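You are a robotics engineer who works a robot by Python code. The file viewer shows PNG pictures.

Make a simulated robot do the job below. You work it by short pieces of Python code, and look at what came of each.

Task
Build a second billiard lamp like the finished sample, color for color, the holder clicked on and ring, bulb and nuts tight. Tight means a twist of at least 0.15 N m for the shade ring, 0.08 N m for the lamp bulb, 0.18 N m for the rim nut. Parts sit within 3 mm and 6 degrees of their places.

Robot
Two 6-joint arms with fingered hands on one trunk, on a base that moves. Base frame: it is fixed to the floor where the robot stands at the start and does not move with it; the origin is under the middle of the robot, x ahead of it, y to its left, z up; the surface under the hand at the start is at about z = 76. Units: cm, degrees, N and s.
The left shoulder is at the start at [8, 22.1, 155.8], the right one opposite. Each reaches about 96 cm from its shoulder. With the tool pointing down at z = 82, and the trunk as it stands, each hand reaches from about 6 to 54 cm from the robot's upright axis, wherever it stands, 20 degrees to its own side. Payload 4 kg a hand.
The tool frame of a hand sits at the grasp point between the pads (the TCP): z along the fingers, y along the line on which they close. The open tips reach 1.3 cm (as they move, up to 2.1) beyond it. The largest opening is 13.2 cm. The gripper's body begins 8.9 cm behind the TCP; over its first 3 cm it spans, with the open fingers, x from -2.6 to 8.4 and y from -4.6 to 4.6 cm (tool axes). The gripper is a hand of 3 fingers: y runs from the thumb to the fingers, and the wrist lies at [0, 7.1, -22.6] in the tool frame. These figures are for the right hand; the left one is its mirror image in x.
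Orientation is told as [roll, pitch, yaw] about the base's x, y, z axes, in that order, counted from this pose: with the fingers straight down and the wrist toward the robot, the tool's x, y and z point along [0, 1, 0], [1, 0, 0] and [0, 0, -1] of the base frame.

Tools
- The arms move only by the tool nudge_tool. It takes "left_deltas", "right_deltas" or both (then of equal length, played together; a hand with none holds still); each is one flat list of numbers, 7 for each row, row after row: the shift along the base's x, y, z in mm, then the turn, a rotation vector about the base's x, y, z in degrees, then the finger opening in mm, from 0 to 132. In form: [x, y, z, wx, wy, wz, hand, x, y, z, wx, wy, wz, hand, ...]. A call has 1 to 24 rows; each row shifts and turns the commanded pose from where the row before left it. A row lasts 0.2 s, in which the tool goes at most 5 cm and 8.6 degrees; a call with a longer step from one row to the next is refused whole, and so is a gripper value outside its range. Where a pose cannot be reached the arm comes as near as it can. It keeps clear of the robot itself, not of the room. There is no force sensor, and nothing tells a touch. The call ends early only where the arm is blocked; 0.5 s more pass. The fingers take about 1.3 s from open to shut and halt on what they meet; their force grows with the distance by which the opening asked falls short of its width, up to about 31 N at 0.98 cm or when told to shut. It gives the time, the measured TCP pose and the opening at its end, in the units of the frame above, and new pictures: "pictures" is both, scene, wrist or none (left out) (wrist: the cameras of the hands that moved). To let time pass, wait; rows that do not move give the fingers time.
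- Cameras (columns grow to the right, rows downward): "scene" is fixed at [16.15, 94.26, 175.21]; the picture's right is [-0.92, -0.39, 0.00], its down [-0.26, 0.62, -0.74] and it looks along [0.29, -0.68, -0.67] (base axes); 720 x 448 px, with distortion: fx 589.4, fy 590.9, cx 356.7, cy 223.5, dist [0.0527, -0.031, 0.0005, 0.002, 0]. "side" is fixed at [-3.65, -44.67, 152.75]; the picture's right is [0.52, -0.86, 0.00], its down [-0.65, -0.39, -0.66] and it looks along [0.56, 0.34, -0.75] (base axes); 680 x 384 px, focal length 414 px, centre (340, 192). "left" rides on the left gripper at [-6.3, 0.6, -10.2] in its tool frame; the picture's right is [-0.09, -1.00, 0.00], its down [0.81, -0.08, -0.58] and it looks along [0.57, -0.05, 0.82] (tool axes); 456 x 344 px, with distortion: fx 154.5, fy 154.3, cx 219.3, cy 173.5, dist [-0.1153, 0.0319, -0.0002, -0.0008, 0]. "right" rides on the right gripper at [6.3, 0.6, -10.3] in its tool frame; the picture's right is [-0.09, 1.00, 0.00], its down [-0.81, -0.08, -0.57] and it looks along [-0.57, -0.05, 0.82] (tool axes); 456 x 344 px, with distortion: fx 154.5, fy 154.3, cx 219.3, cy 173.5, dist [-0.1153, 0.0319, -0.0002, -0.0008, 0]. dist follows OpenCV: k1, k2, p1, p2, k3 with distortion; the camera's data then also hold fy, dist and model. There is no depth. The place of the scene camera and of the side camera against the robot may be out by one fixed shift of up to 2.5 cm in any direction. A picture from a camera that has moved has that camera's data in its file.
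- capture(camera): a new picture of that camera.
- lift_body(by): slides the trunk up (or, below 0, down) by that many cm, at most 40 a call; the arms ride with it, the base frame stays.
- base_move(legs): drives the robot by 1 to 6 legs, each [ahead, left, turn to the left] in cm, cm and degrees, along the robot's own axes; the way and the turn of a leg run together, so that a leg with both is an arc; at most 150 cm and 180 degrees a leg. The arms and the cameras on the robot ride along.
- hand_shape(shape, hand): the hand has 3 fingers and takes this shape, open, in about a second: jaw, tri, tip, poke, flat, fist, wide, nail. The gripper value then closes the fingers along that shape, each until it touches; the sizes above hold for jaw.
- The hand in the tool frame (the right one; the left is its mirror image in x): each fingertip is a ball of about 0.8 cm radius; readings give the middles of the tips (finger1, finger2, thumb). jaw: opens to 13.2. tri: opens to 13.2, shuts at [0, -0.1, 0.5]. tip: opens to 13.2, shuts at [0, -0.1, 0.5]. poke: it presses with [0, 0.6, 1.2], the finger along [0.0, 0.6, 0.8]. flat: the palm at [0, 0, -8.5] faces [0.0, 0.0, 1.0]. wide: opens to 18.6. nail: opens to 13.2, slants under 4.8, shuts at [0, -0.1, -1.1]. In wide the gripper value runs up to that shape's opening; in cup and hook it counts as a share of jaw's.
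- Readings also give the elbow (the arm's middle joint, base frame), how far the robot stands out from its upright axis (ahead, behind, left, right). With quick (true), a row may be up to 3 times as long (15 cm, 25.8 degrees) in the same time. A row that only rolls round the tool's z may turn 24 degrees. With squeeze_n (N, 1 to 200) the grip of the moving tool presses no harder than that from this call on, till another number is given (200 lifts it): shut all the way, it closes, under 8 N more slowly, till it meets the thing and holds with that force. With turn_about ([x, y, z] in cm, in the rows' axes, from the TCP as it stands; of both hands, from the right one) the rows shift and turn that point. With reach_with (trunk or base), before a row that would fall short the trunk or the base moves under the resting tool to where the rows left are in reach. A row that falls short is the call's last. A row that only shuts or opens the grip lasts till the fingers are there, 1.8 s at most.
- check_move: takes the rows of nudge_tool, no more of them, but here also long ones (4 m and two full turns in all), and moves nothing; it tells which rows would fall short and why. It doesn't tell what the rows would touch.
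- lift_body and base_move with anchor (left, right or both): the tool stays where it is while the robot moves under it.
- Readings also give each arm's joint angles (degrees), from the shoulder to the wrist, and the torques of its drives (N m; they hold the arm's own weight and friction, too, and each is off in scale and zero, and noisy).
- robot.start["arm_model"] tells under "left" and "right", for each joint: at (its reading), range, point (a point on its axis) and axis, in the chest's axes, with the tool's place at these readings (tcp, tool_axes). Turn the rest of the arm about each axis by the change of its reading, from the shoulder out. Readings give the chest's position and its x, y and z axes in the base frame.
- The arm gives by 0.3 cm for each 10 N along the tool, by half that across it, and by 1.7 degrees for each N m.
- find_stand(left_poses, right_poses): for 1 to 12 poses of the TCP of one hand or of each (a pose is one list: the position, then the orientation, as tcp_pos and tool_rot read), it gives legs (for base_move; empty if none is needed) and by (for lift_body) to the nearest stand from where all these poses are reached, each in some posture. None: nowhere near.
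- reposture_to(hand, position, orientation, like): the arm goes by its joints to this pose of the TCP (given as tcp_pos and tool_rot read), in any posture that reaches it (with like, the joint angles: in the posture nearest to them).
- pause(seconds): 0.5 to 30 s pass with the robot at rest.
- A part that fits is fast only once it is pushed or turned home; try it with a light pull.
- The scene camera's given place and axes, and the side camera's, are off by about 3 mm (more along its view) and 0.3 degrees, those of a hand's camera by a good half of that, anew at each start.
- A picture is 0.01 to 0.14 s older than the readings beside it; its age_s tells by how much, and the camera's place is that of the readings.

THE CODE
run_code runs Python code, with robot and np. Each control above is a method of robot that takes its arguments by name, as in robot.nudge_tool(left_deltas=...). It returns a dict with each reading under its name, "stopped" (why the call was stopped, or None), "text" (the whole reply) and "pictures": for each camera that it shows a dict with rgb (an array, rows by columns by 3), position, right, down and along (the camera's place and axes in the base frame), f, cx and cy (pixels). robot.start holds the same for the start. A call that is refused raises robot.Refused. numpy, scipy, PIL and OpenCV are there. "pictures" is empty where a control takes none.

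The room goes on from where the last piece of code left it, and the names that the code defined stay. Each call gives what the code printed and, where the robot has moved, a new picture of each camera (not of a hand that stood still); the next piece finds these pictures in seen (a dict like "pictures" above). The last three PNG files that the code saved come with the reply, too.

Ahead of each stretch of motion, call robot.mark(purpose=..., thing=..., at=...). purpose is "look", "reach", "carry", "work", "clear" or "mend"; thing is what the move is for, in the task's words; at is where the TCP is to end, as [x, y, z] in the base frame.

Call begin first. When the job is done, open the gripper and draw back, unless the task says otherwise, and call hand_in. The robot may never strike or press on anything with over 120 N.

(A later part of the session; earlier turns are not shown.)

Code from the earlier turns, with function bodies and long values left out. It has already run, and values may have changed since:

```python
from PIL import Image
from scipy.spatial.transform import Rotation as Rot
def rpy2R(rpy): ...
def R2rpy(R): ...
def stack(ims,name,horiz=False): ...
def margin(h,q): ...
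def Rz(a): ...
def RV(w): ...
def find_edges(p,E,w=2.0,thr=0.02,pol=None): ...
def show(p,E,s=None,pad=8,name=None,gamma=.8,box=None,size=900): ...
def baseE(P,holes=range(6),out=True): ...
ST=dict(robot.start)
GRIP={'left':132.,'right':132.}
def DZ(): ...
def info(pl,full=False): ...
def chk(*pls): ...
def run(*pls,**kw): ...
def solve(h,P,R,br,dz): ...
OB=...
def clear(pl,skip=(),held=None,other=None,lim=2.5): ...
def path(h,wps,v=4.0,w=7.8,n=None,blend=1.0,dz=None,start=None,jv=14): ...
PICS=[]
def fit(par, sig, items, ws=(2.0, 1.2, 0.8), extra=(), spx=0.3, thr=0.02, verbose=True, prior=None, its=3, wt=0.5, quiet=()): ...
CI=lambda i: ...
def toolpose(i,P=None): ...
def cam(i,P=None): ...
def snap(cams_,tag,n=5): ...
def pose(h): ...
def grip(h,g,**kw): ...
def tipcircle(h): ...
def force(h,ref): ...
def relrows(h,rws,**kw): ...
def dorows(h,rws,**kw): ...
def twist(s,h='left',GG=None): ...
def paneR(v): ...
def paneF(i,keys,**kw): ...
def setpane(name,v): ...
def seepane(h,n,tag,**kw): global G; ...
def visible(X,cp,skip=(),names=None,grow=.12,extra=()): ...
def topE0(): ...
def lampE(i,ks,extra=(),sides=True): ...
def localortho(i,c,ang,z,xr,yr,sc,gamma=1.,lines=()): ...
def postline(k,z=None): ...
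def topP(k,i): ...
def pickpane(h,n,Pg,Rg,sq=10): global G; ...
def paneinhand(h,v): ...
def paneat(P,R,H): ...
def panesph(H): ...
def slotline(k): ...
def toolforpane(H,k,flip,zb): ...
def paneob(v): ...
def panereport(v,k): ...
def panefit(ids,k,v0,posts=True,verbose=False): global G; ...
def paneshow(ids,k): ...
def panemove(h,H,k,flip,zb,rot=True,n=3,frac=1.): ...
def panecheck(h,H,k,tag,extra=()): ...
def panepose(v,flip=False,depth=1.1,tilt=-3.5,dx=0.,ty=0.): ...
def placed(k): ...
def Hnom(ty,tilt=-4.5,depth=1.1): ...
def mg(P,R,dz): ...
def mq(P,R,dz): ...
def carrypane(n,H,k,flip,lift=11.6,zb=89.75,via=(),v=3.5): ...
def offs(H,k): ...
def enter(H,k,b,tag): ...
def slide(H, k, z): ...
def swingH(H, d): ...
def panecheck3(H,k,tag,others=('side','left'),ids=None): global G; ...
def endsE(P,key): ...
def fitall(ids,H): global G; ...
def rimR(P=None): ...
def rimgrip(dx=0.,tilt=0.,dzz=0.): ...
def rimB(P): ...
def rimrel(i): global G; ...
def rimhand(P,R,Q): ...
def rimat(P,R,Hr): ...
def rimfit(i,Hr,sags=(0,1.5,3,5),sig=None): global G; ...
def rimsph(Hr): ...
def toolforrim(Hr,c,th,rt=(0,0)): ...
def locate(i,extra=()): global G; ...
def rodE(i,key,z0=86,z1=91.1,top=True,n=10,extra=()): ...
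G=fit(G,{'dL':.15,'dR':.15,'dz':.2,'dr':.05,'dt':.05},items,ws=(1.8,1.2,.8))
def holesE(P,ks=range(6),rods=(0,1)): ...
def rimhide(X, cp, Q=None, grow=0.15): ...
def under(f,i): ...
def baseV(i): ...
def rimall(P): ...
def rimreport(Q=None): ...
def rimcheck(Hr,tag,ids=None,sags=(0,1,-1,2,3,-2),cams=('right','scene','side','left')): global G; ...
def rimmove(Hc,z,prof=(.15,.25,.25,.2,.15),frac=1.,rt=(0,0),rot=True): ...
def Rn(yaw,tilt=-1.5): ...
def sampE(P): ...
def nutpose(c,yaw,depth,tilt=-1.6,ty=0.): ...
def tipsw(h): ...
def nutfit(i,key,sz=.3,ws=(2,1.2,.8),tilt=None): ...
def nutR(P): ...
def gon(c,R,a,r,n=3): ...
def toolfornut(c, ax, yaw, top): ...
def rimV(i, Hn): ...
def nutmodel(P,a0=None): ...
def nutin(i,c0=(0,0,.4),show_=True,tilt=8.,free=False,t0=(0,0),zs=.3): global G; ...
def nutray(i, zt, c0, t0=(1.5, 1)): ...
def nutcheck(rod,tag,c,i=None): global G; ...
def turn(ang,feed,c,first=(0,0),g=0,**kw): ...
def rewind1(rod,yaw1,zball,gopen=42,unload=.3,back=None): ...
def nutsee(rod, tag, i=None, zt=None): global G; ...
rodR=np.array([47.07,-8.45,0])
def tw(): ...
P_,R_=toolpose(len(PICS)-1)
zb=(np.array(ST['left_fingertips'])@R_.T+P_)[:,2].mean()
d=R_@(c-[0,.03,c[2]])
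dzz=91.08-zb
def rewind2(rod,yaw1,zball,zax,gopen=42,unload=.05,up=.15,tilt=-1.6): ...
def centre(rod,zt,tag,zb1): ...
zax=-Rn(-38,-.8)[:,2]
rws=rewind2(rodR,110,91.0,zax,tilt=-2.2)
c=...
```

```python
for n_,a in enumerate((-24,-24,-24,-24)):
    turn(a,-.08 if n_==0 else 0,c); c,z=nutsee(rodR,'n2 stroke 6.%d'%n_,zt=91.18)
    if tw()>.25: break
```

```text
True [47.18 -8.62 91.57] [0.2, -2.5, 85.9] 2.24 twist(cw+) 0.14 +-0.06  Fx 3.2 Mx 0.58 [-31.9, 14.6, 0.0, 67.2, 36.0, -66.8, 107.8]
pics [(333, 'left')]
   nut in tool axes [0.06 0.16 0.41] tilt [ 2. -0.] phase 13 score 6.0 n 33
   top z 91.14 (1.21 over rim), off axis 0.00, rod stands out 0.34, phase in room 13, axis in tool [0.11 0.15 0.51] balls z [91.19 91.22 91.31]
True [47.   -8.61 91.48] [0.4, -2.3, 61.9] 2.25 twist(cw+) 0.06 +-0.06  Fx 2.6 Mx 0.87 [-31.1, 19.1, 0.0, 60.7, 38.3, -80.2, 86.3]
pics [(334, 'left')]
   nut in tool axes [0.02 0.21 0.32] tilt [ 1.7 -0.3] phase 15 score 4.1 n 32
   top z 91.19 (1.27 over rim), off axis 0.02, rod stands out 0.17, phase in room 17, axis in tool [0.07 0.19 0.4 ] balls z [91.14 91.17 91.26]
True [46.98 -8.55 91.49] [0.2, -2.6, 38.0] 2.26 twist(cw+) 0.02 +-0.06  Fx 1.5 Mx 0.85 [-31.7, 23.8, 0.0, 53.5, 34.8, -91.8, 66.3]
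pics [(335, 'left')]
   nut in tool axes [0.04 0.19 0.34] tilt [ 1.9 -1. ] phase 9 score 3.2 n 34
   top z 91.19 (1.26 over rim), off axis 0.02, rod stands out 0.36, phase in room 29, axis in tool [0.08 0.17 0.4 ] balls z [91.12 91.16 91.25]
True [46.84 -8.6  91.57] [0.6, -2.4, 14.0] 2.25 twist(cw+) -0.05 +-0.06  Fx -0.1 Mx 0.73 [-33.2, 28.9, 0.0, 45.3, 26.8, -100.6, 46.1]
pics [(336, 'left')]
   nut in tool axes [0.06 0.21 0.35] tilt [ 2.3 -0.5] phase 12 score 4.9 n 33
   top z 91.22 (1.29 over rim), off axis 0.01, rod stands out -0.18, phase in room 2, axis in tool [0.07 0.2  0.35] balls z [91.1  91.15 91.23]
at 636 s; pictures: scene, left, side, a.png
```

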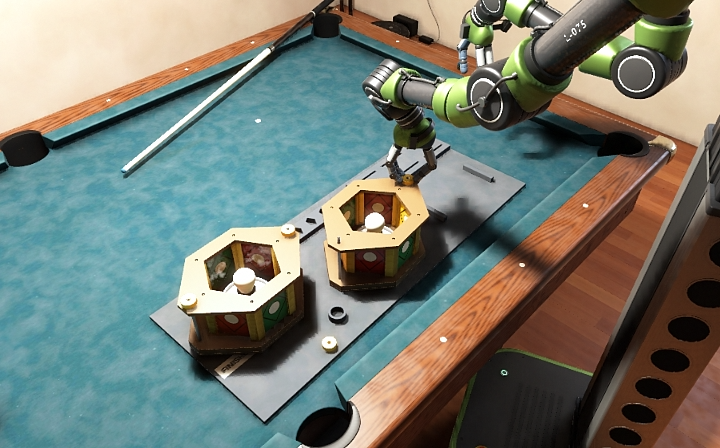

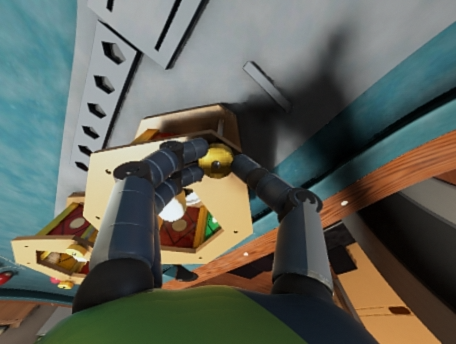

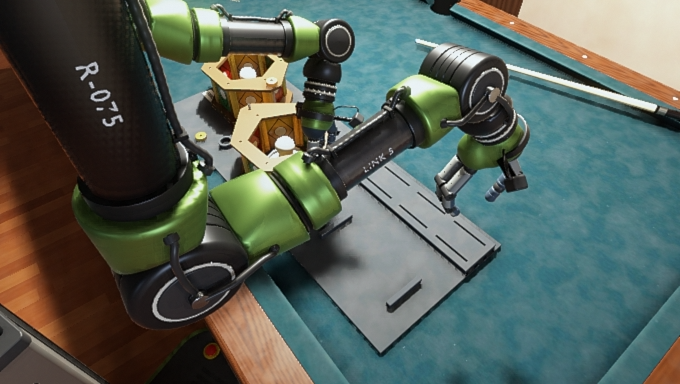

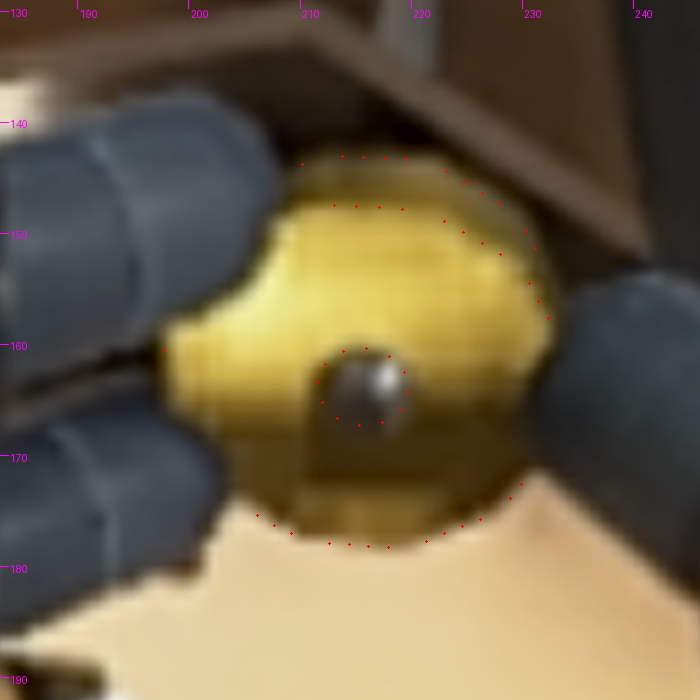

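```python
for n_,a in enumerate((-42,-42,-42,-42,-42)):
    turn(a,-.02,c); c,z=nutsee(rodR,'n2 stroke 6.%d'%(n_+4),zt=91.16)
    if tw()>.22: break
```

```text
True [46.79 -8.48 91.54] [0.3, -2.5, -27.8] 2.17 twist(cw+) 0.04 +-0.07  Fx -0.5 Mx 0.23 [-37.2, 34.3, 0.0, 35.8, 5.7, -107.2, 9.4]
pics [(337, 'left')]
   nut in tool axes [0.1  0.19 0.4 ] tilt [ 2.  -1.5] phase 14 score 5.9 n 41
   top z 91.20 (1.27 over rim), off axis 0.02, rod stands out 0.28, phase in room 18, axis in tool [0.07 0.21 0.35] balls z [91.14 91.12 91.14]
True [46.8  -8.21 91.48] [0.1, -2.3, -69.8] 2.18 twist(cw+) 0.12 +-0.06  Fx 0.9 Mx 0.28 [-41.5, 32.0, 0.0, 39.8, -17.6, -105.2, -27.7]
pics [(338, 'left')]
   nut in tool axes [0.06 0.19 0.29] tilt [ 1.6 -1.1] phase 15 score 3.3 n 26
   top z 91.13 (1.20 over rim), off axis 0.05, rod stands out 0.30, phase in room 5, axis in tool [0.1  0.24 0.35] balls z [91.07 91.05 91.11]
True [46.94 -8.24 91.47] [0.1, -2.3, -111.6] 2.18 twist(cw+) 0.14 +-0.06  Fx 0.6 Mx 0.49 [-44.4, 24.0, 0.0, 53.0, -34.3, -93.0, -63.9]
pics [(339, 'left')]
   nut in tool axes [0.07 0.17 0.32] tilt [ 1.9 -1. ] phase 13 score 4.4 n 33
   top z 90.98 (1.05 over rim), off axis 0.05, rod stands out -0.20, phase in room 25, axis in tool [0.2  0.21 0.53] balls z [91.09 91.06 91.14]
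True [47.14 -8.18 91.45] [0.3, -2.6, -153.8] 2.23 twist(cw+) 0.01 +-0.06  Fx 0.1 Mx 0.81 [-44.3, 15.3, 0.0, 66.0, -37.2, -71.0, -100.1]
pics [(340, 'left')]
   nut in tool axes [0.07 0.16 0.3 ] tilt [ 1.6 -0.2] phase 14 score 2.1 n 24
   top z 90.94 (1.01 over rim), off axis 0.01, rod stands out 0.35, phase in room 12, axis in tool [0.22 0.16 0.54] balls z [91.07 91.05 91.1 ]
True [47.34 -8.4  91.49] [0.2, -2.4, 164.4] 2.24 twist(cw+) -0.04 +-0.08  Fx -2.2 Mx 1.02 [-40.5, 10.3, 0.0, 72.7, -19.4, -49.7, -146.8]
pics [(341, 'left')]
   nut in tool axes [0.1  0.21 0.34] tilt [ 1.3 -0.5] phase 15 score 4.7 n 30
   top z 90.94 (1.01 over rim), off axis 0.06, rod stands out 0.18, phase in room 30, axis in tool [0.22 0.14 0.52] balls z [91.04 91.03 91.09]
at 644 s; pictures: scene, left, side, a.png
```

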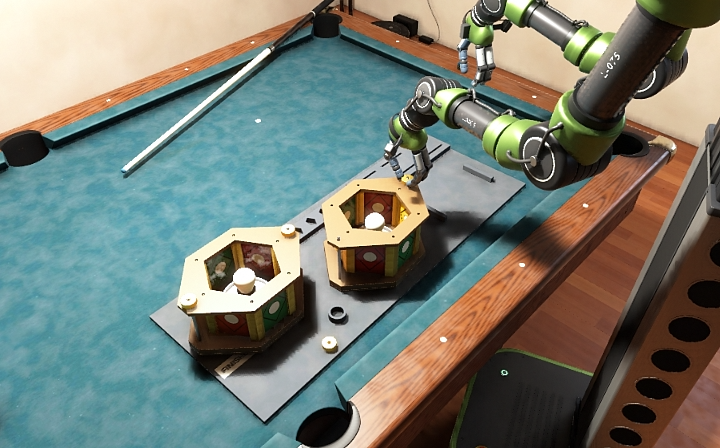

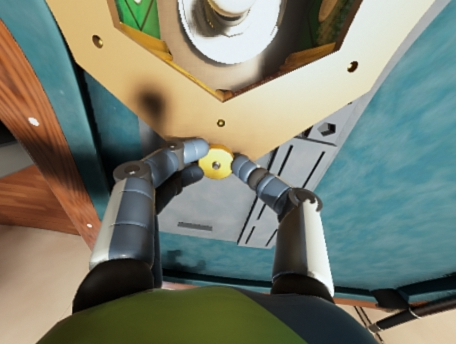

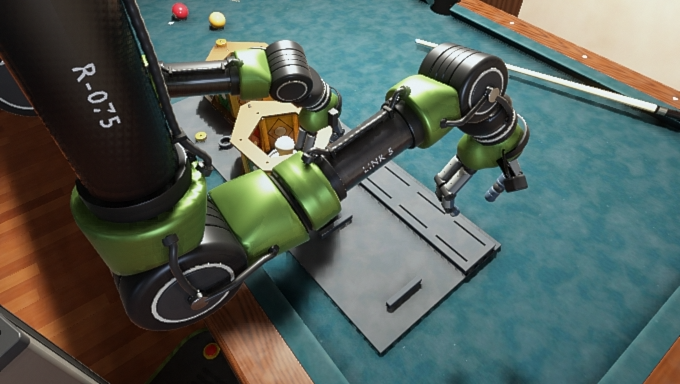

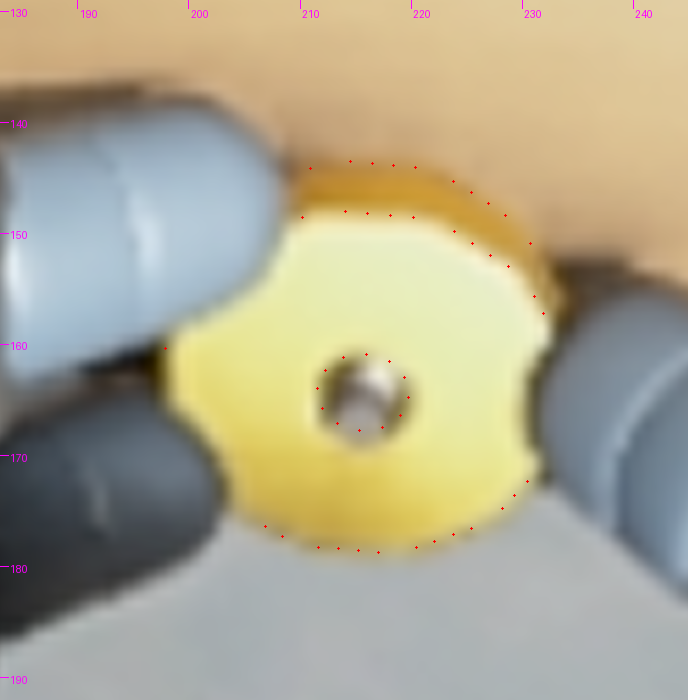

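```python
def lampfit(i):
    # the rim's pose from this picture with the hand's readings taken as true
    P_,R_=toolpose(i); Q=dict(G); Q['e%d'%i]=np.zeros(6); Hn=(R_.T@(np.r_[rodR[:2],91.2]-P_),None); mc=rimV(i,Hn)
    Q=fit(Q,{'rc':[.4,.4,.2],'rt':[.2,.2],'rth':2.},[(mc,rimall)],ws=(3,2,1.2,.8),verbose=False); return Q
for j in (307,309,312,317,325,332,333,335,337,338,339,340,341):
    Q=lampfit(j); rr=Q['rc']+rimR(Q)@[-12.6,0,0]; print(j,PICS[j]['tag'],Q['rc'].round(2),Q['rt'].round(2),round(Q['rth'],2),'rod',rr.round(2),'e',G['e%d'%j].round(2))
jj=snap(['scene','side'],'check')
stack([show(cam(341),rimall(G),box=(60,0,400,200),size=900),show(cam(jj[0]),np.vstack([rimall(G),baseE(G)]),size=600)],'a.png',True)
```

```text
307 n2 at thread [50.31  3.85 89.82] [0.06 0.01] 75.27 rod [47.11 -8.33 89.81] e [-0.01 -0.06  0.09  0.03  0.02 -0.01]
309 n2 stroke 1b [50.22  3.85 89.83] [-0.05 -0.04] 75.45 rod [47.06 -8.35 89.84] e [ 0.05 -0.05  0.08  0.03 -0.   -0.08]
312 n2 stroke 2 [50.28  3.82 89.89] [-0.08 -0.11] 75.32 rod [47.09 -8.37 89.9 ] e [ 0.01 -0.03  0.04  0.03  0.04 -0.02]
317 n2 stroke 3c [50.25  3.85 89.9 ] [-0.03  0.03] 75.38 rod [47.07 -8.34 89.91] e [ 0.03 -0.06  0.03  0.   -0.   -0.05]
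325 n2 stroke 4.5 [50.39  3.82 89.85] [-0.05 -0.02] 75.27 rod [47.18 -8.36 89.86] e [-0.07 -0.03  0.07  0.04  0.04  0.04]
332 n2 regrip 5 [50.2   3.84 89.86] [-0.02  0.03] 75.24 rod [46.99 -8.34 89.86] e [ 0.07 -0.05  0.04  0.03  0.   -0.04]
333 n2 stroke 6.0 [50.27  3.84 89.85] [0.03 0.07] 75.25 rod [47.06 -8.35 89.85] e [ 0.03 -0.04  0.06  0.03 -0.   -0.01]
335 n2 stroke 6.2 [50.25  3.97 89.83] [ 0.13 -0.03] 75.28 rod [47.05 -8.21 89.8 ] e [ 0.05 -0.14  0.07 -0.03  0.03 -0.05]
337 n2 stroke 6.4 [50.24  3.78 89.94] [ 0.18 -0.02] 75.42 rod [47.07 -8.41 89.91] e [ 0.05  0.02 -0.01 -0.07  0.03 -0.04]
338 n2 stroke 6.5 [50.18  3.79 89.92] [0.54 0.06] 75.57 rod [47.04 -8.41 89.8 ] e [ 0.1   0.01  0.04 -0.17 -0.03 -0.1 ]
339 n2 stroke 6.6 [50.35  3.77 90.03] [ 0.63 -0.26] 75.34 rod [47.16 -8.42 89.89] e [-0.04  0.01  0.02 -0.02  0.02  0.03]
340 n2 stroke 6.7 [50.31  3.74 89.93] [ 0.19 -0.16] 75.1 rod [47.06 -8.43 89.88] e [ 0.01  0.05  0.02 -0.01  0.03  0.04]
341 n2 stroke 6.8 [50.31  3.66 90.01] [0.12 0.11] 75.3 rod [47.11 -8.53 89.99] e [ 0.01  0.08 -0.04 -0.02 -0.01 -0.03]
pics [(342, 'scene'), (343, 'side')]
at 644 s; pictures: a.png
```

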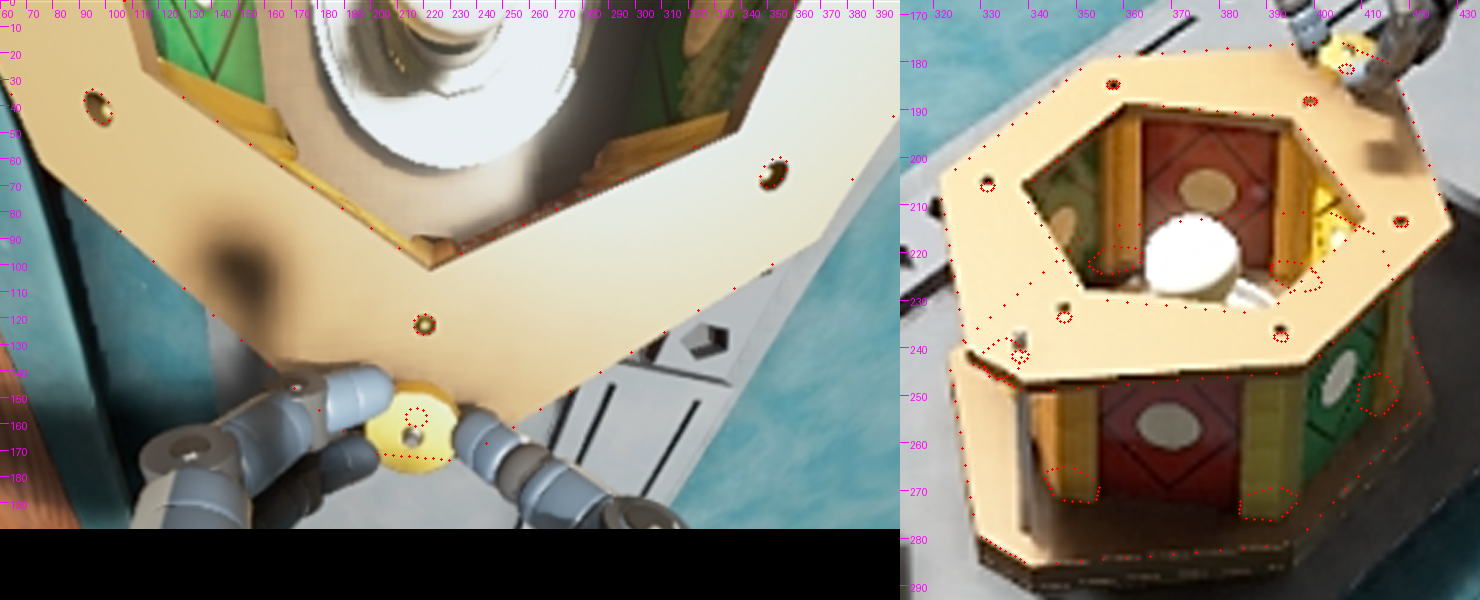

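```python
def rimtilt(tag,ids=None):
    ids=ids or snap(['scene'],tag); best=None
    for t0 in (0,.7,1.4):
        Q=dict(G); D=RV(Rz(G['rth'])@[0,-t0,0]); piv=G['rc']+Rz(G['rth'])@[-10,0,0]; Q['rc']=piv+D@(G['rc']-piv); Q['rt']=(Rz(G['rth'])@[0,-t0,0])[:2]
        Q=fit(Q,{'rc':[.05,.05,.3],'rt':[1,1],'rth':.3},[(CI(j),rimall) for j in ids],ws=(1.5,1.,.7),verbose=False)
        m,nn,ok,bb=find_edges(cam(ids[0]),rimall(Q),.4); sc_=(np.minimum(bb,.3)*ok).sum()
        if best is None or sc_>best[0]: best=(sc_,Q)
    Q=best[1]; print('   rim ends z: L %.2f R %.2f'%((Q['rc']+rimR(Q)@[12.6,0,0])[2],(Q['rc']+rimR(Q)@[-12.6,0,0])[2]),'centre',Q['rc'].round(2),'tilt',(np.r_[Q['rt'],0]@Rz(Q['rth']))[:2].round(2),'yaw %.2f'%Q['rth'])
    show(cam(ids[0]),rimall(Q),size=800,name='b.png'); return Q
for j in (295,302,342): rimtilt('',[j])
robot.mark(purpose='mend',thing='rim nut',at=[float(x) for x in pose('left')[0]])
c=np.array([.09,.19,.35])
turn(205,.1,c)
Q=rimtilt('backed off'); c,z=nutsee(rodR,'n2 backed off',zt=91.18)
```

```text
rim ends z: L 89.74 R 89.79 centre [50.31  3.82 89.77] tilt [-0.04  0.1 ] yaw 75.30
   rim ends z: L 89.74 R 89.79 centre [50.31  3.81 89.76] tilt [-0.    0.11] yaw 75.37
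   rim ends z: L 90.59 R 89.79 centre [50.34  3.8  90.19] tilt [ 0.26 -1.83] yaw 75.26
True [47.06 -8.59 91.57] [0.4, -2.0, 8.8] 2.26 twist(cw+) -0.15 +-0.06  Fx 1.2 Mx -0.47 [-33.3, 30.6, 0.0, 42.2, 24.8, -101.7, 41.2]
pics [(344, 'scene')]
   rim ends z: L 89.89 R 89.79 centre [50.33  3.82 89.84] tilt [-0.11 -0.22] yaw 75.11
pics [(345, 'left')]
   nut in tool axes [0.1  0.   0.39] tilt [1.6 0.1] phase 14 score 3.7 n 31
   top z 91.23 (1.31 over rim), off axis 0.05, rod stands out -0.07, phase in room 25, axis in tool [0.08 0.06 0.36] balls z [91.22 91.33 91.11]
at 651 s; pictures: scene, left, side, b.png, a.png
```

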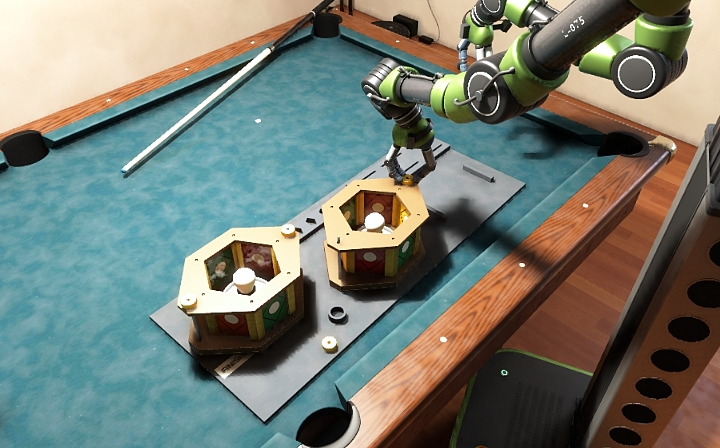

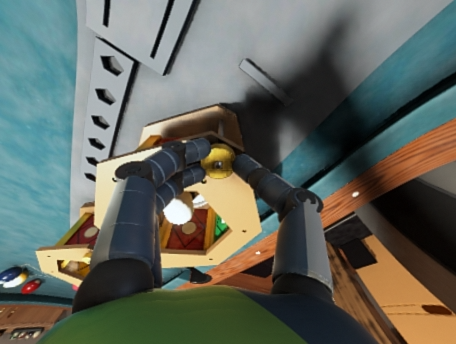

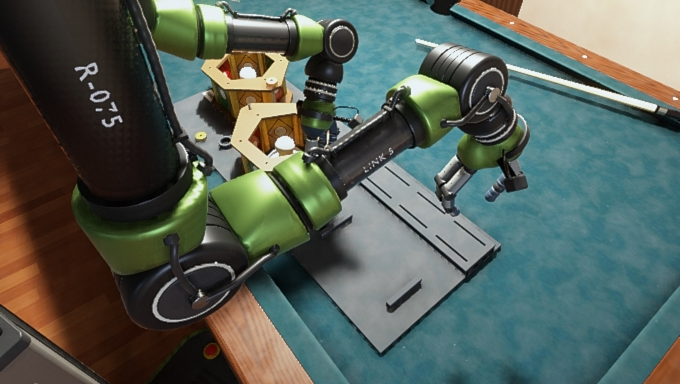

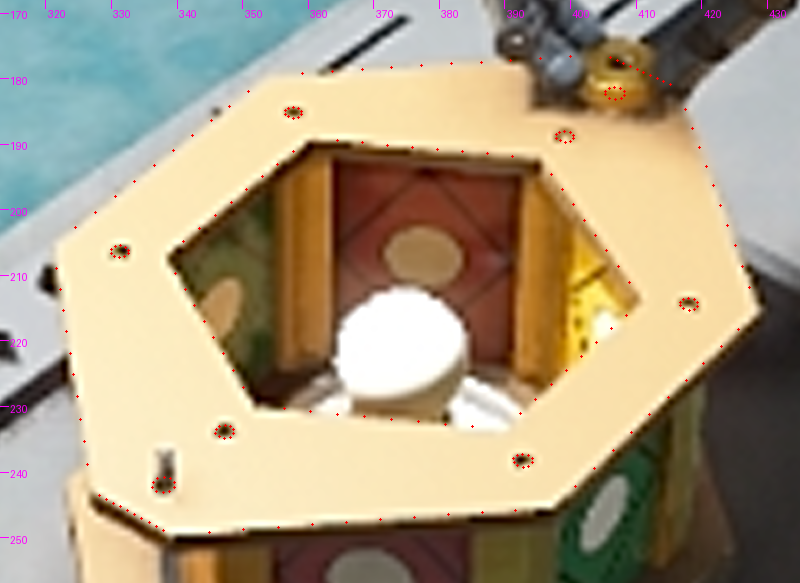

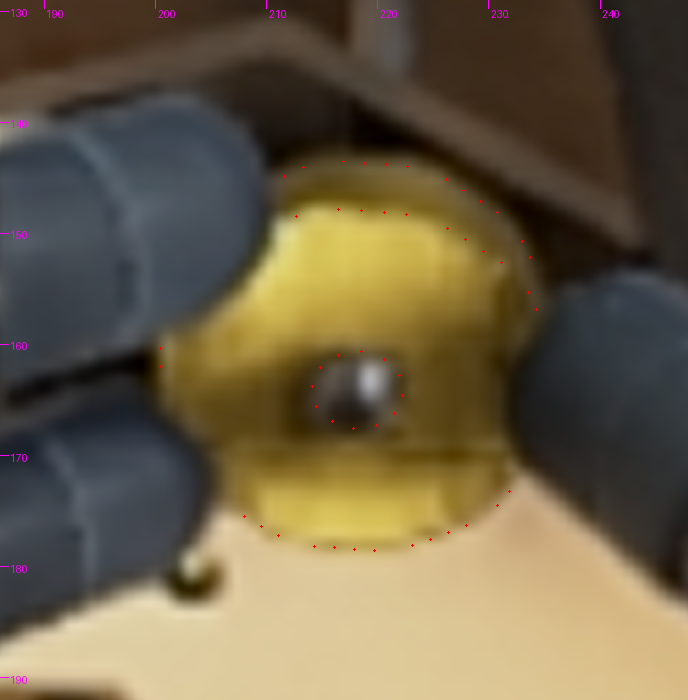

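```python
turn(65,.0,c)
Q=rimtilt('backed off 2'); c,z=nutsee(rodR,'n2 backed off 2',zt=91.2)
```

```text
True [47.1  -8.54 91.53] [0.5, -2.3, 73.8] 2.25 twist(cw+) -0.10 +-0.06  Fx -0.7 Mx -0.67 [-31.0, 16.9, 0.0, 63.8, 38.1, -73.7, 96.2]
pics [(346, 'scene')]
   rim ends z: L 89.78 R 89.81 centre [50.34  3.83 89.79] tilt [-0.04  0.07] yaw 75.25
pics [(347, 'left')]
   nut in tool axes [0.06 0.06 0.36] tilt [ 2.2 -0.4] phase 16 score 6.3 n 38
   top z 91.21 (1.28 over rim), off axis 0.00, rod stands out 0.35, phase in room 28, axis in tool [0.08 0.06 0.39] balls z [91.23 91.34 91.1 ]
at 653 s; pictures: scene, left, side, b.png, a.png
```

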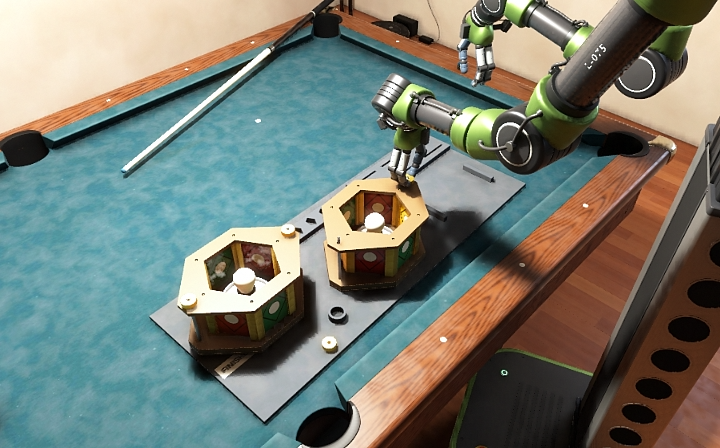

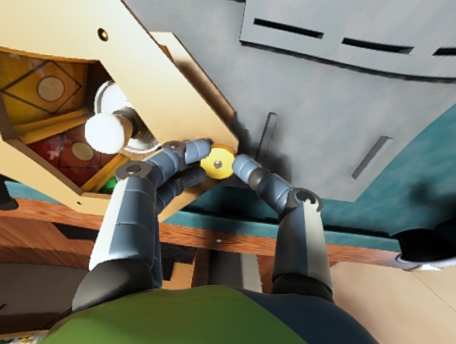

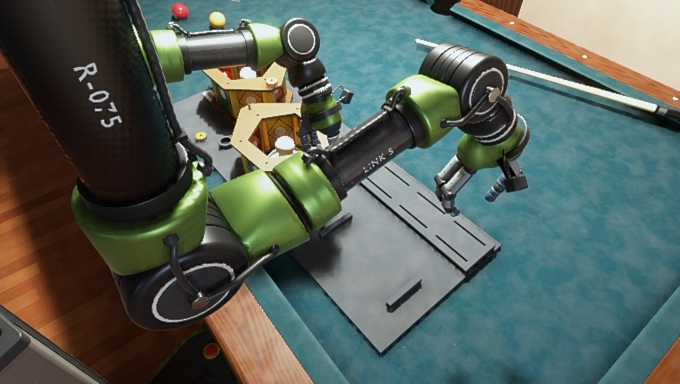

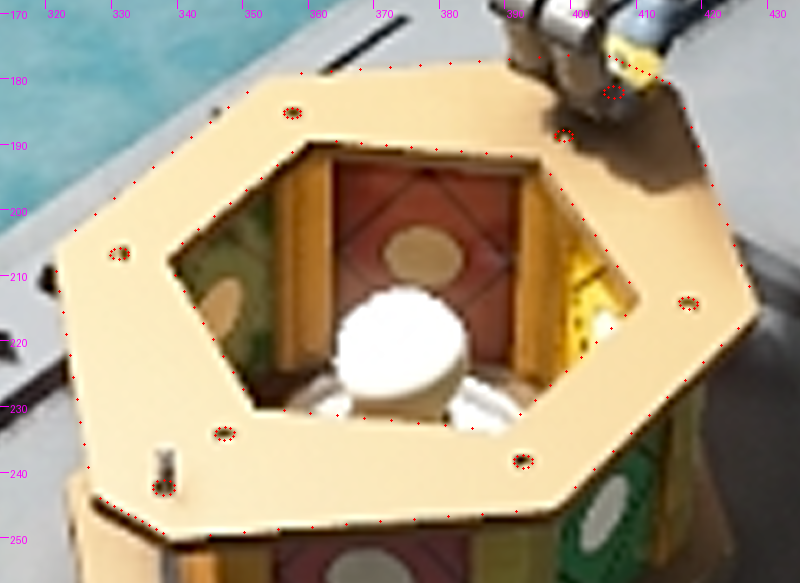

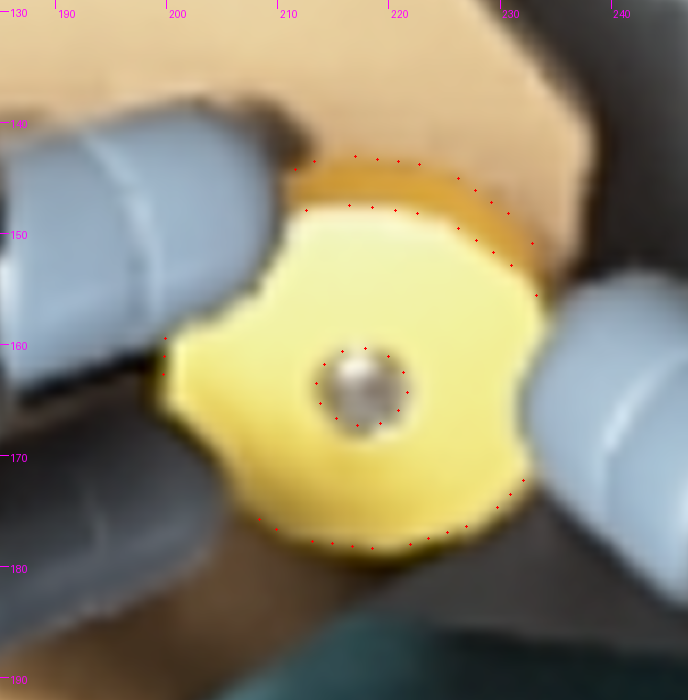

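```python
import inspect
ids=snap(['scene','side','left'],'ctx')
for j,nm in zip(ids,['a.png','b.png','c.png']):
    im=Image.fromarray(np.clip(np.array(PICS[j]['rgb']),0,255).astype(np.uint8)); im=im.resize((im.width*2,im.height*2),Image.LANCZOS); im.save(nm)
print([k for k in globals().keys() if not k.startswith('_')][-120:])
```

```text
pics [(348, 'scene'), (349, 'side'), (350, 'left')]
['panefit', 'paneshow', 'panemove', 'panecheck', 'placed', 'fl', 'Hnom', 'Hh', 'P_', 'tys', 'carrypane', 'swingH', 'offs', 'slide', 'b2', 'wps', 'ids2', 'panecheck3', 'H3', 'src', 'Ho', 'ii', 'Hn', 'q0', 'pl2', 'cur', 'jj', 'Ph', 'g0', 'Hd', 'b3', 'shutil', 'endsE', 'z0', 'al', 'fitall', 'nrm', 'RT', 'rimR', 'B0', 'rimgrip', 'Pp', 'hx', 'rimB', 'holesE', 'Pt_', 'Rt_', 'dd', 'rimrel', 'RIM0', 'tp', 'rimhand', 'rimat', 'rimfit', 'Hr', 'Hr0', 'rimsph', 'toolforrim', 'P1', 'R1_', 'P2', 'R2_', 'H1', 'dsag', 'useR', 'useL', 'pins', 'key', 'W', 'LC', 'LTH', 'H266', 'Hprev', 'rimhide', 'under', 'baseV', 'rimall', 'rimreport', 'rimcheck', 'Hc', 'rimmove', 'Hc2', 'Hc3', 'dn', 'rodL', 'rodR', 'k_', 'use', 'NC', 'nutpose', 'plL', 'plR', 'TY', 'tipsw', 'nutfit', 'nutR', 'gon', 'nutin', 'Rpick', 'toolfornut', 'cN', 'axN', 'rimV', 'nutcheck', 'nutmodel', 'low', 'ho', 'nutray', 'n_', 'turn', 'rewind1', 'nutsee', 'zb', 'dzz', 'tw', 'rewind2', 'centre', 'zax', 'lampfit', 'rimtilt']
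at 653 s; pictures: a.png, b.png, c.png
```

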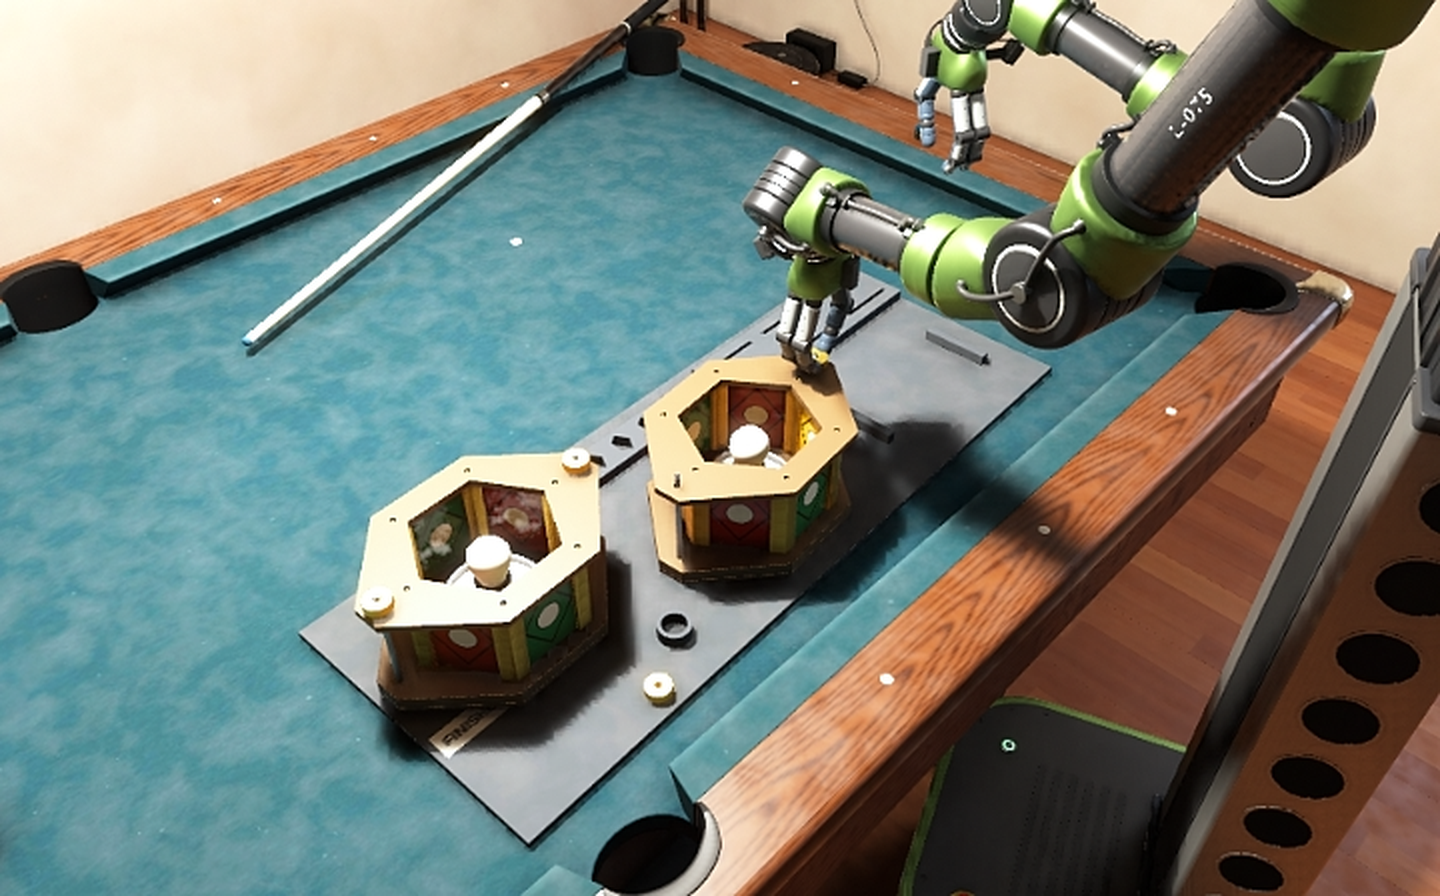

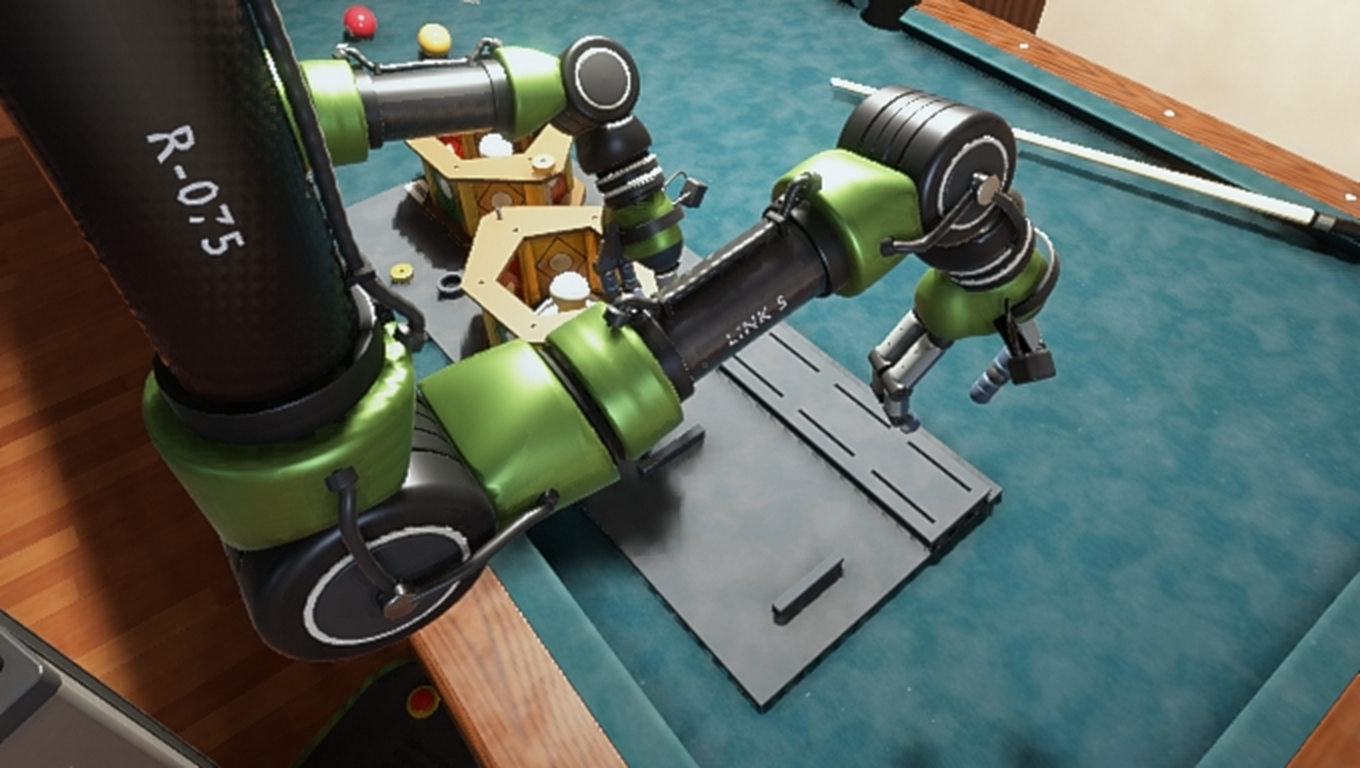

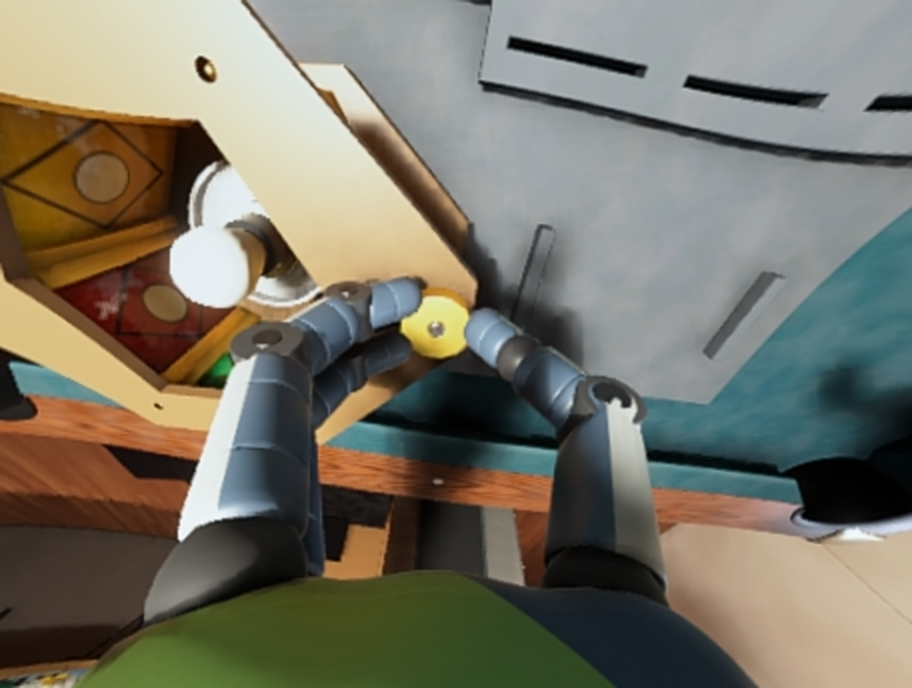

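```python
OB.pop('nut2',None); OB.pop('rimsup',None)
OB['nutR']=('c',np.r_[rodR[:2],89.93],91.3,1.5)
P,R=pose('left'); print(P,R2rpy(R))
for yaw in (140,150,155,160):
    Pg,Rg=nutpose(G['n1'],yaw,.2)
    q=solve('left',Pg,Rg,0,DZ()); q1=solve('left',Pg,Rg,1,DZ())
    print(yaw,Pg.round(2),None if q is None else (q.round(0),margin('left',q).round(0)),None if q1 is None else (q1.round(0),margin('left',q1).round(0)))
Pg,Rg=nutpose(G['n1'],152,.2)
pl=path('left',[(P+[0,0,4.5],R,42,'c',2.5),(np.r_[Pg[:2]+[-1,-4],97],rpy2R([0,0,145]),44,'c',None,[-2,0,1]),(Pg+[0,0,9],Rg,44),(Pg+[0,0,3.2],Rg,44,'c',3)],start=(P,R,np.array(ST['left_joint angles']),42))
info(pl,True); clear(pl,skip=('nutR',),lim=4); chk(pl)
```

```text
[47.06755408 -8.51957022 91.55575313] [ 0.45108965 -2.27629102 73.86302647]
140 [49.   31.44 78.31] (array([ 21.,  12.,   0.,  46.,  47., -48.,  90.]), np.float64(44.0)) (array([  21.,   12.,    0.,   46., -133.,   48.,  -90.]), np.float64(31.0))
150 [49.02 31.47 78.31] (array([ 20.,  10.,   0.,  49.,  46., -42., 100.]), np.float64(47.0)) (array([  20.,   10.,    0.,   49., -134.,   42.,  -80.]), np.float64(30.0))
155 [49.03 31.49 78.31] (array([ 19.,   9.,   0.,  50.,  44., -38., 105.]), np.float64(48.0)) (array([  19.,    9.,    0.,   50., -136.,   38.,  -75.]), np.float64(28.0))
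160 [49.04 31.5  78.31] (array([ 18.,   8.,   0.,  51.,  42., -35., 112.]), np.float64(49.0)) (array([  18.,    8.,    0.,   51., -138.,   35.,  -68.]), np.float64(26.0))
left 18 rows; max step 38.8 mm 7.6 deg min margin 35 max dq 8 end q [ 19.   6.   0.  61.  40. -46. 110.] max tilt 2
   [47.1 -8.5 91.6] [ 0. -2. 74.] 42 [-31.  17.   0.  64.  38. -74.  97.]
   [47.1 -8.5 92.2] [ 0. -2. 74.] 42 [-31.  17.   0.  66.  38. -75.  97.]
   [47.1 -8.5 94. ] [ 0. -2. 74.] 42 [-31.  16.   0.  70.  37. -78. 100.]
   [46.8 -7.2 95.7] [ 0. -2. 76.] 42 [-30.  14.   0.  76.  37. -80. 103.]
   [46.4 -4.2 96.6] [ 0. -2. 82.] 42 [-27.   9.   0.  83.  36. -80. 107.]
   [45.9 -0.3 97. ] [ 0. -2. 90.] 42 [-23.   5.   0.  89.  35. -79. 111.]
   [45.6  3.5 97.2] [-0. -2. 98.] 43 [-18.   1.   0.  94.  35. -78. 114.]
   [45.6  7.3 97.4] [ -0.  -1. 105.] 43 [-13.  -2.   0.  98.  34. -77. 116.]
   [45.6 11.1 97.5] [ -0.  -1. 113.] 43 [ -8.  -4.   0. 100.  34. -76. 118.]
   [45.9 14.9 97.6] [ -0.  -1. 120.] 43 [ -2.  -6.   0. 102.  33. -75. 119.]
   [46.4 18.8 97.5] [ -0.  -1. 128.] 44 [  4.  -6.   0. 102.  33. -74. 121.]
   [47.  22.6 97.3] [ -0.  -0. 135.] 44 [  9.  -6.   0. 101.  33. -72. 122.]
   [47.7 26.1 96.6] [ -0.  -0. 142.] 44 [ 14.  -5.   0.  99.  32. -70. 124.]
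   [48.3 28.5 94.4] [  0.  -0. 147.] 44 [ 17.  -3.   0.  93.  32. -66. 123.]
   [48.7 30.  90.9] [  0.  -1. 149.] 44 [ 18.  -1.   0.  86.  33. -61. 121.]
   [48.9 31.1 87.5] [  0.  -1. 151.] 44 [ 19.   1.   0.  77.  34. -55. 118.]
   [49.  31.5 84.4] [  0.  -2. 152.] 44 [ 19.   3.   0.  69.  36. -51. 114.]
   [49.  31.5 82.3] [  0.  -2. 152.] 44 [ 19.   5.   0.  63.  39. -47. 111.]
   [49.  31.5 81.5] [  0.  -2. 152.] 44 [ 19.   6.   0.  61.  40. -46. 110.]
  clear left {'rodR': (1.8, 'finger', 0), 's4': (1.3, 'finger', 0), 's4pin': (0.7, 'finger', 0), 'w4': (1.5, 'finger', 0), 'w3': (1.5, 'finger', 0), 'rim2': (0.5, 'finger', 0), 'sample': (2.5, 'finger', 18), 'nut1': (2.6, 'finger', 18), 'tray': (3.3, 'finger', 18)}
every row is in reach
left fingertips at the last pose, as now bent (base frame): [[48.4, 33.3, 81.1], [47.0, 31.4, 81.1], [50.8, 30.7, 81.0]]
at 653 s; pictures: scene, side
```

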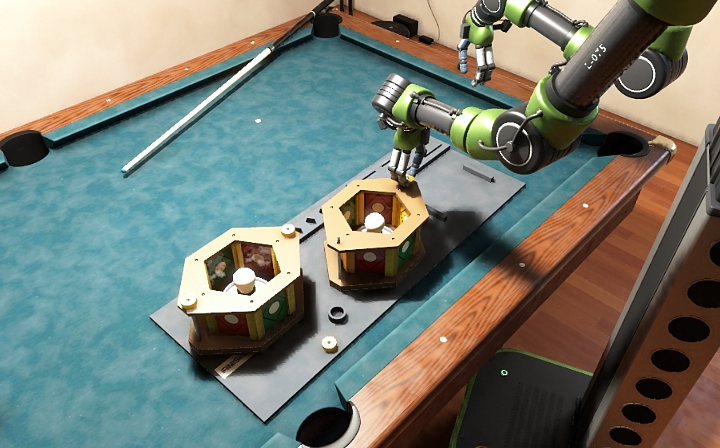

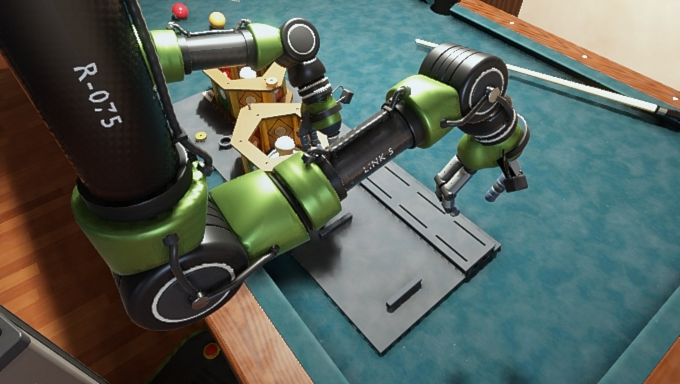

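```python
robot.mark(purpose='clear',thing='rim nut',at=[float(x) for x in (P+[0,0,4.5]).round(1)])
relrows('left',[[0,0,.5,0,0,0,42]]); print(ST['left_width'],ST['left_fingertips'],ST['left_tcp_pos'])
P,R=pose('left')
pl=path('left',[(P+[0,0,4.5],R,42,'c',2.5),(np.r_[Pg[:2]+[-1,-4],97],rpy2R([0,0,145]),44,'c',None,[-2,0,1]),(Pg+[0,0,9],Rg,44),(Pg+[0,0,3.2],Rg,44,'c',3)])
info(pl)
robot.mark(purpose='reach',thing='rim nut',at=[float(x) for x in Pg.round(1)])
if ST['left_width']>3.5 and run(pl):
    REFL=dict(ST)
    i,=snap(['left'],'nut1 hover'); c1=nutfit(i,'n1',sz=.05); print(c1,tipcircle('left'),tipsw('left').round(2))
```

```text
4.2 [[-1.29, 2.75, 0.47], [1.17, 2.88, 0.46], [-0.07, -3.03, 0.41]] [47.26, -8.4, 91.42]
left 18 rows; max step 38.6 mm 7.5 deg min margin 35 max dq 8 end q [ 19.   6.   0.  61.  40. -46. 110.] max tilt 2
  left at [49.13 31.43 81.63] [0.1, -1.7, 151.9] err [ 0.11 -0.05  0.12] [-0.   0.1 -0.1] w 4.37
pics [(351, 'left')]
n,med: 24:0.19
   n1 [48.89 31.6  78.06] +- [0.02 0.02 0.04]
   nut top in tool axes [-0.06  0.15  3.59]
[48.88767464 31.59596646 78.0601134 ] (array([-0.17,  0.  ]), 2.38) [[46.99 33.9  81.29]
 [45.99 31.75 81.27]
 [51.87 29.93 81.1 ]]
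at 659 s; pictures: scene, left, side, a.png
```

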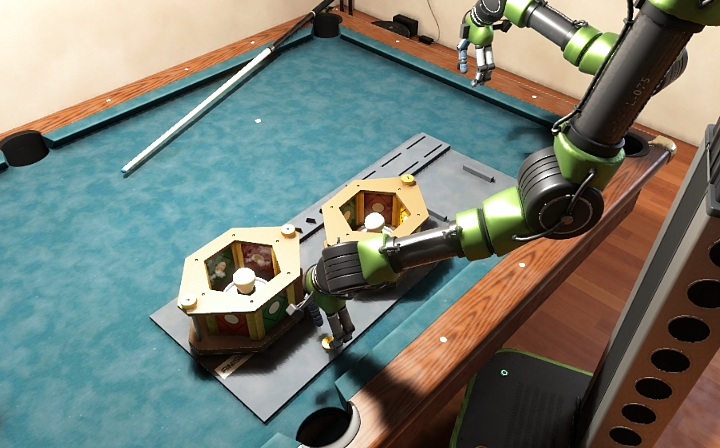

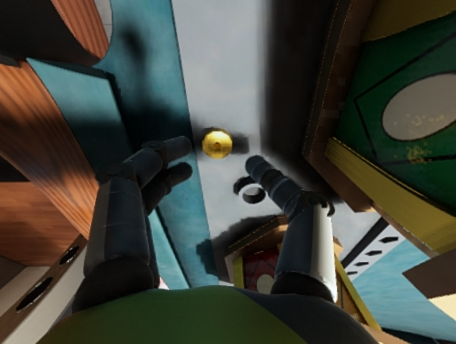

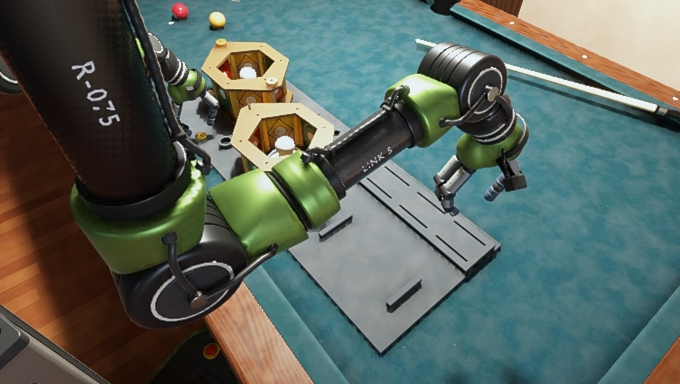

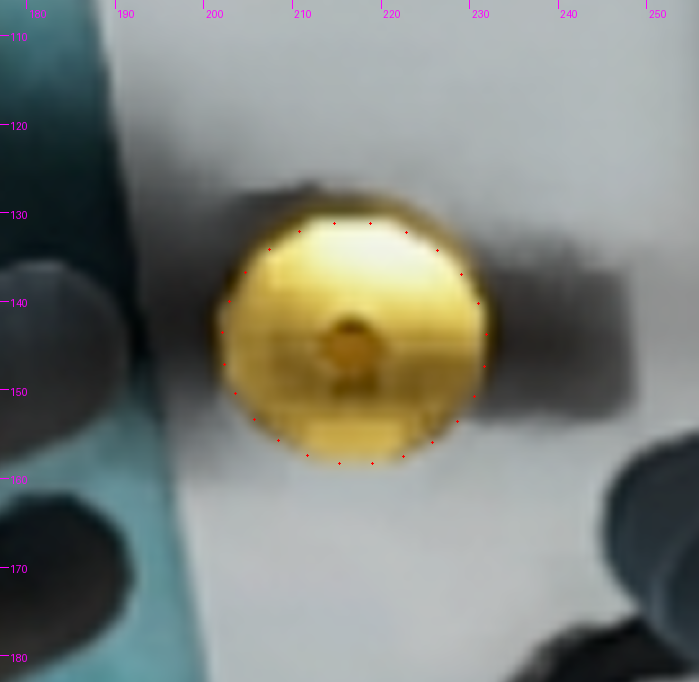

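```python
Pg,Rg=nutpose(c1,152,.17)
pl=path('left',[(Pg+[0,0,.8],Rg,42,'c',1.5),(Pg,Rg,42,'c',.5)]); info(pl)
if run(pl):
    print(force('left',REFL),tipsw('left').round(2))
    i,=snap(['left'],'nut1 down'); c1b=nutfit(i,'n1',sz=.05); print(c1b,tipcircle('left'),tipsw('left').round(2))
```

```text
left 6 rows; max step 10.3 mm 0.1 deg min margin 48 max dq 4 end q [ 19.  10.   0.  50.  45. -40. 102.] max tilt 2
  left at [49.03 31.55 78.52] [-0.2, -1.3, 151.9] err [-0.04  0.05  0.19] [ 0.  -0.4 -0.1] w 4.25
F [-0.8 -0.5  1.8] M [ 0.25 -0.01  0.23] dtq [ 0.46  0.63 -0.92  0.06 -0.19 -0.13] [[47.02 33.95 78.06]
 [45.93 31.88 78.12]
 [51.64 30.15 78.04]]
pics [(352, 'left')]
n,med: 23:0.22
   n1 [48.9  31.58 78.07] +- [0.02 0.02 0.04]
   nut top in tool axes [0.03 0.1  0.4 ]
[48.9012566  31.57564639 78.07174971] (array([-0.01,  0.07]), 2.24) [[47.   33.95 78.01]
 [45.91 31.88 78.07]
 [51.62 30.15 77.98]]
at 661 s; pictures: scene, left, side, a.png
```

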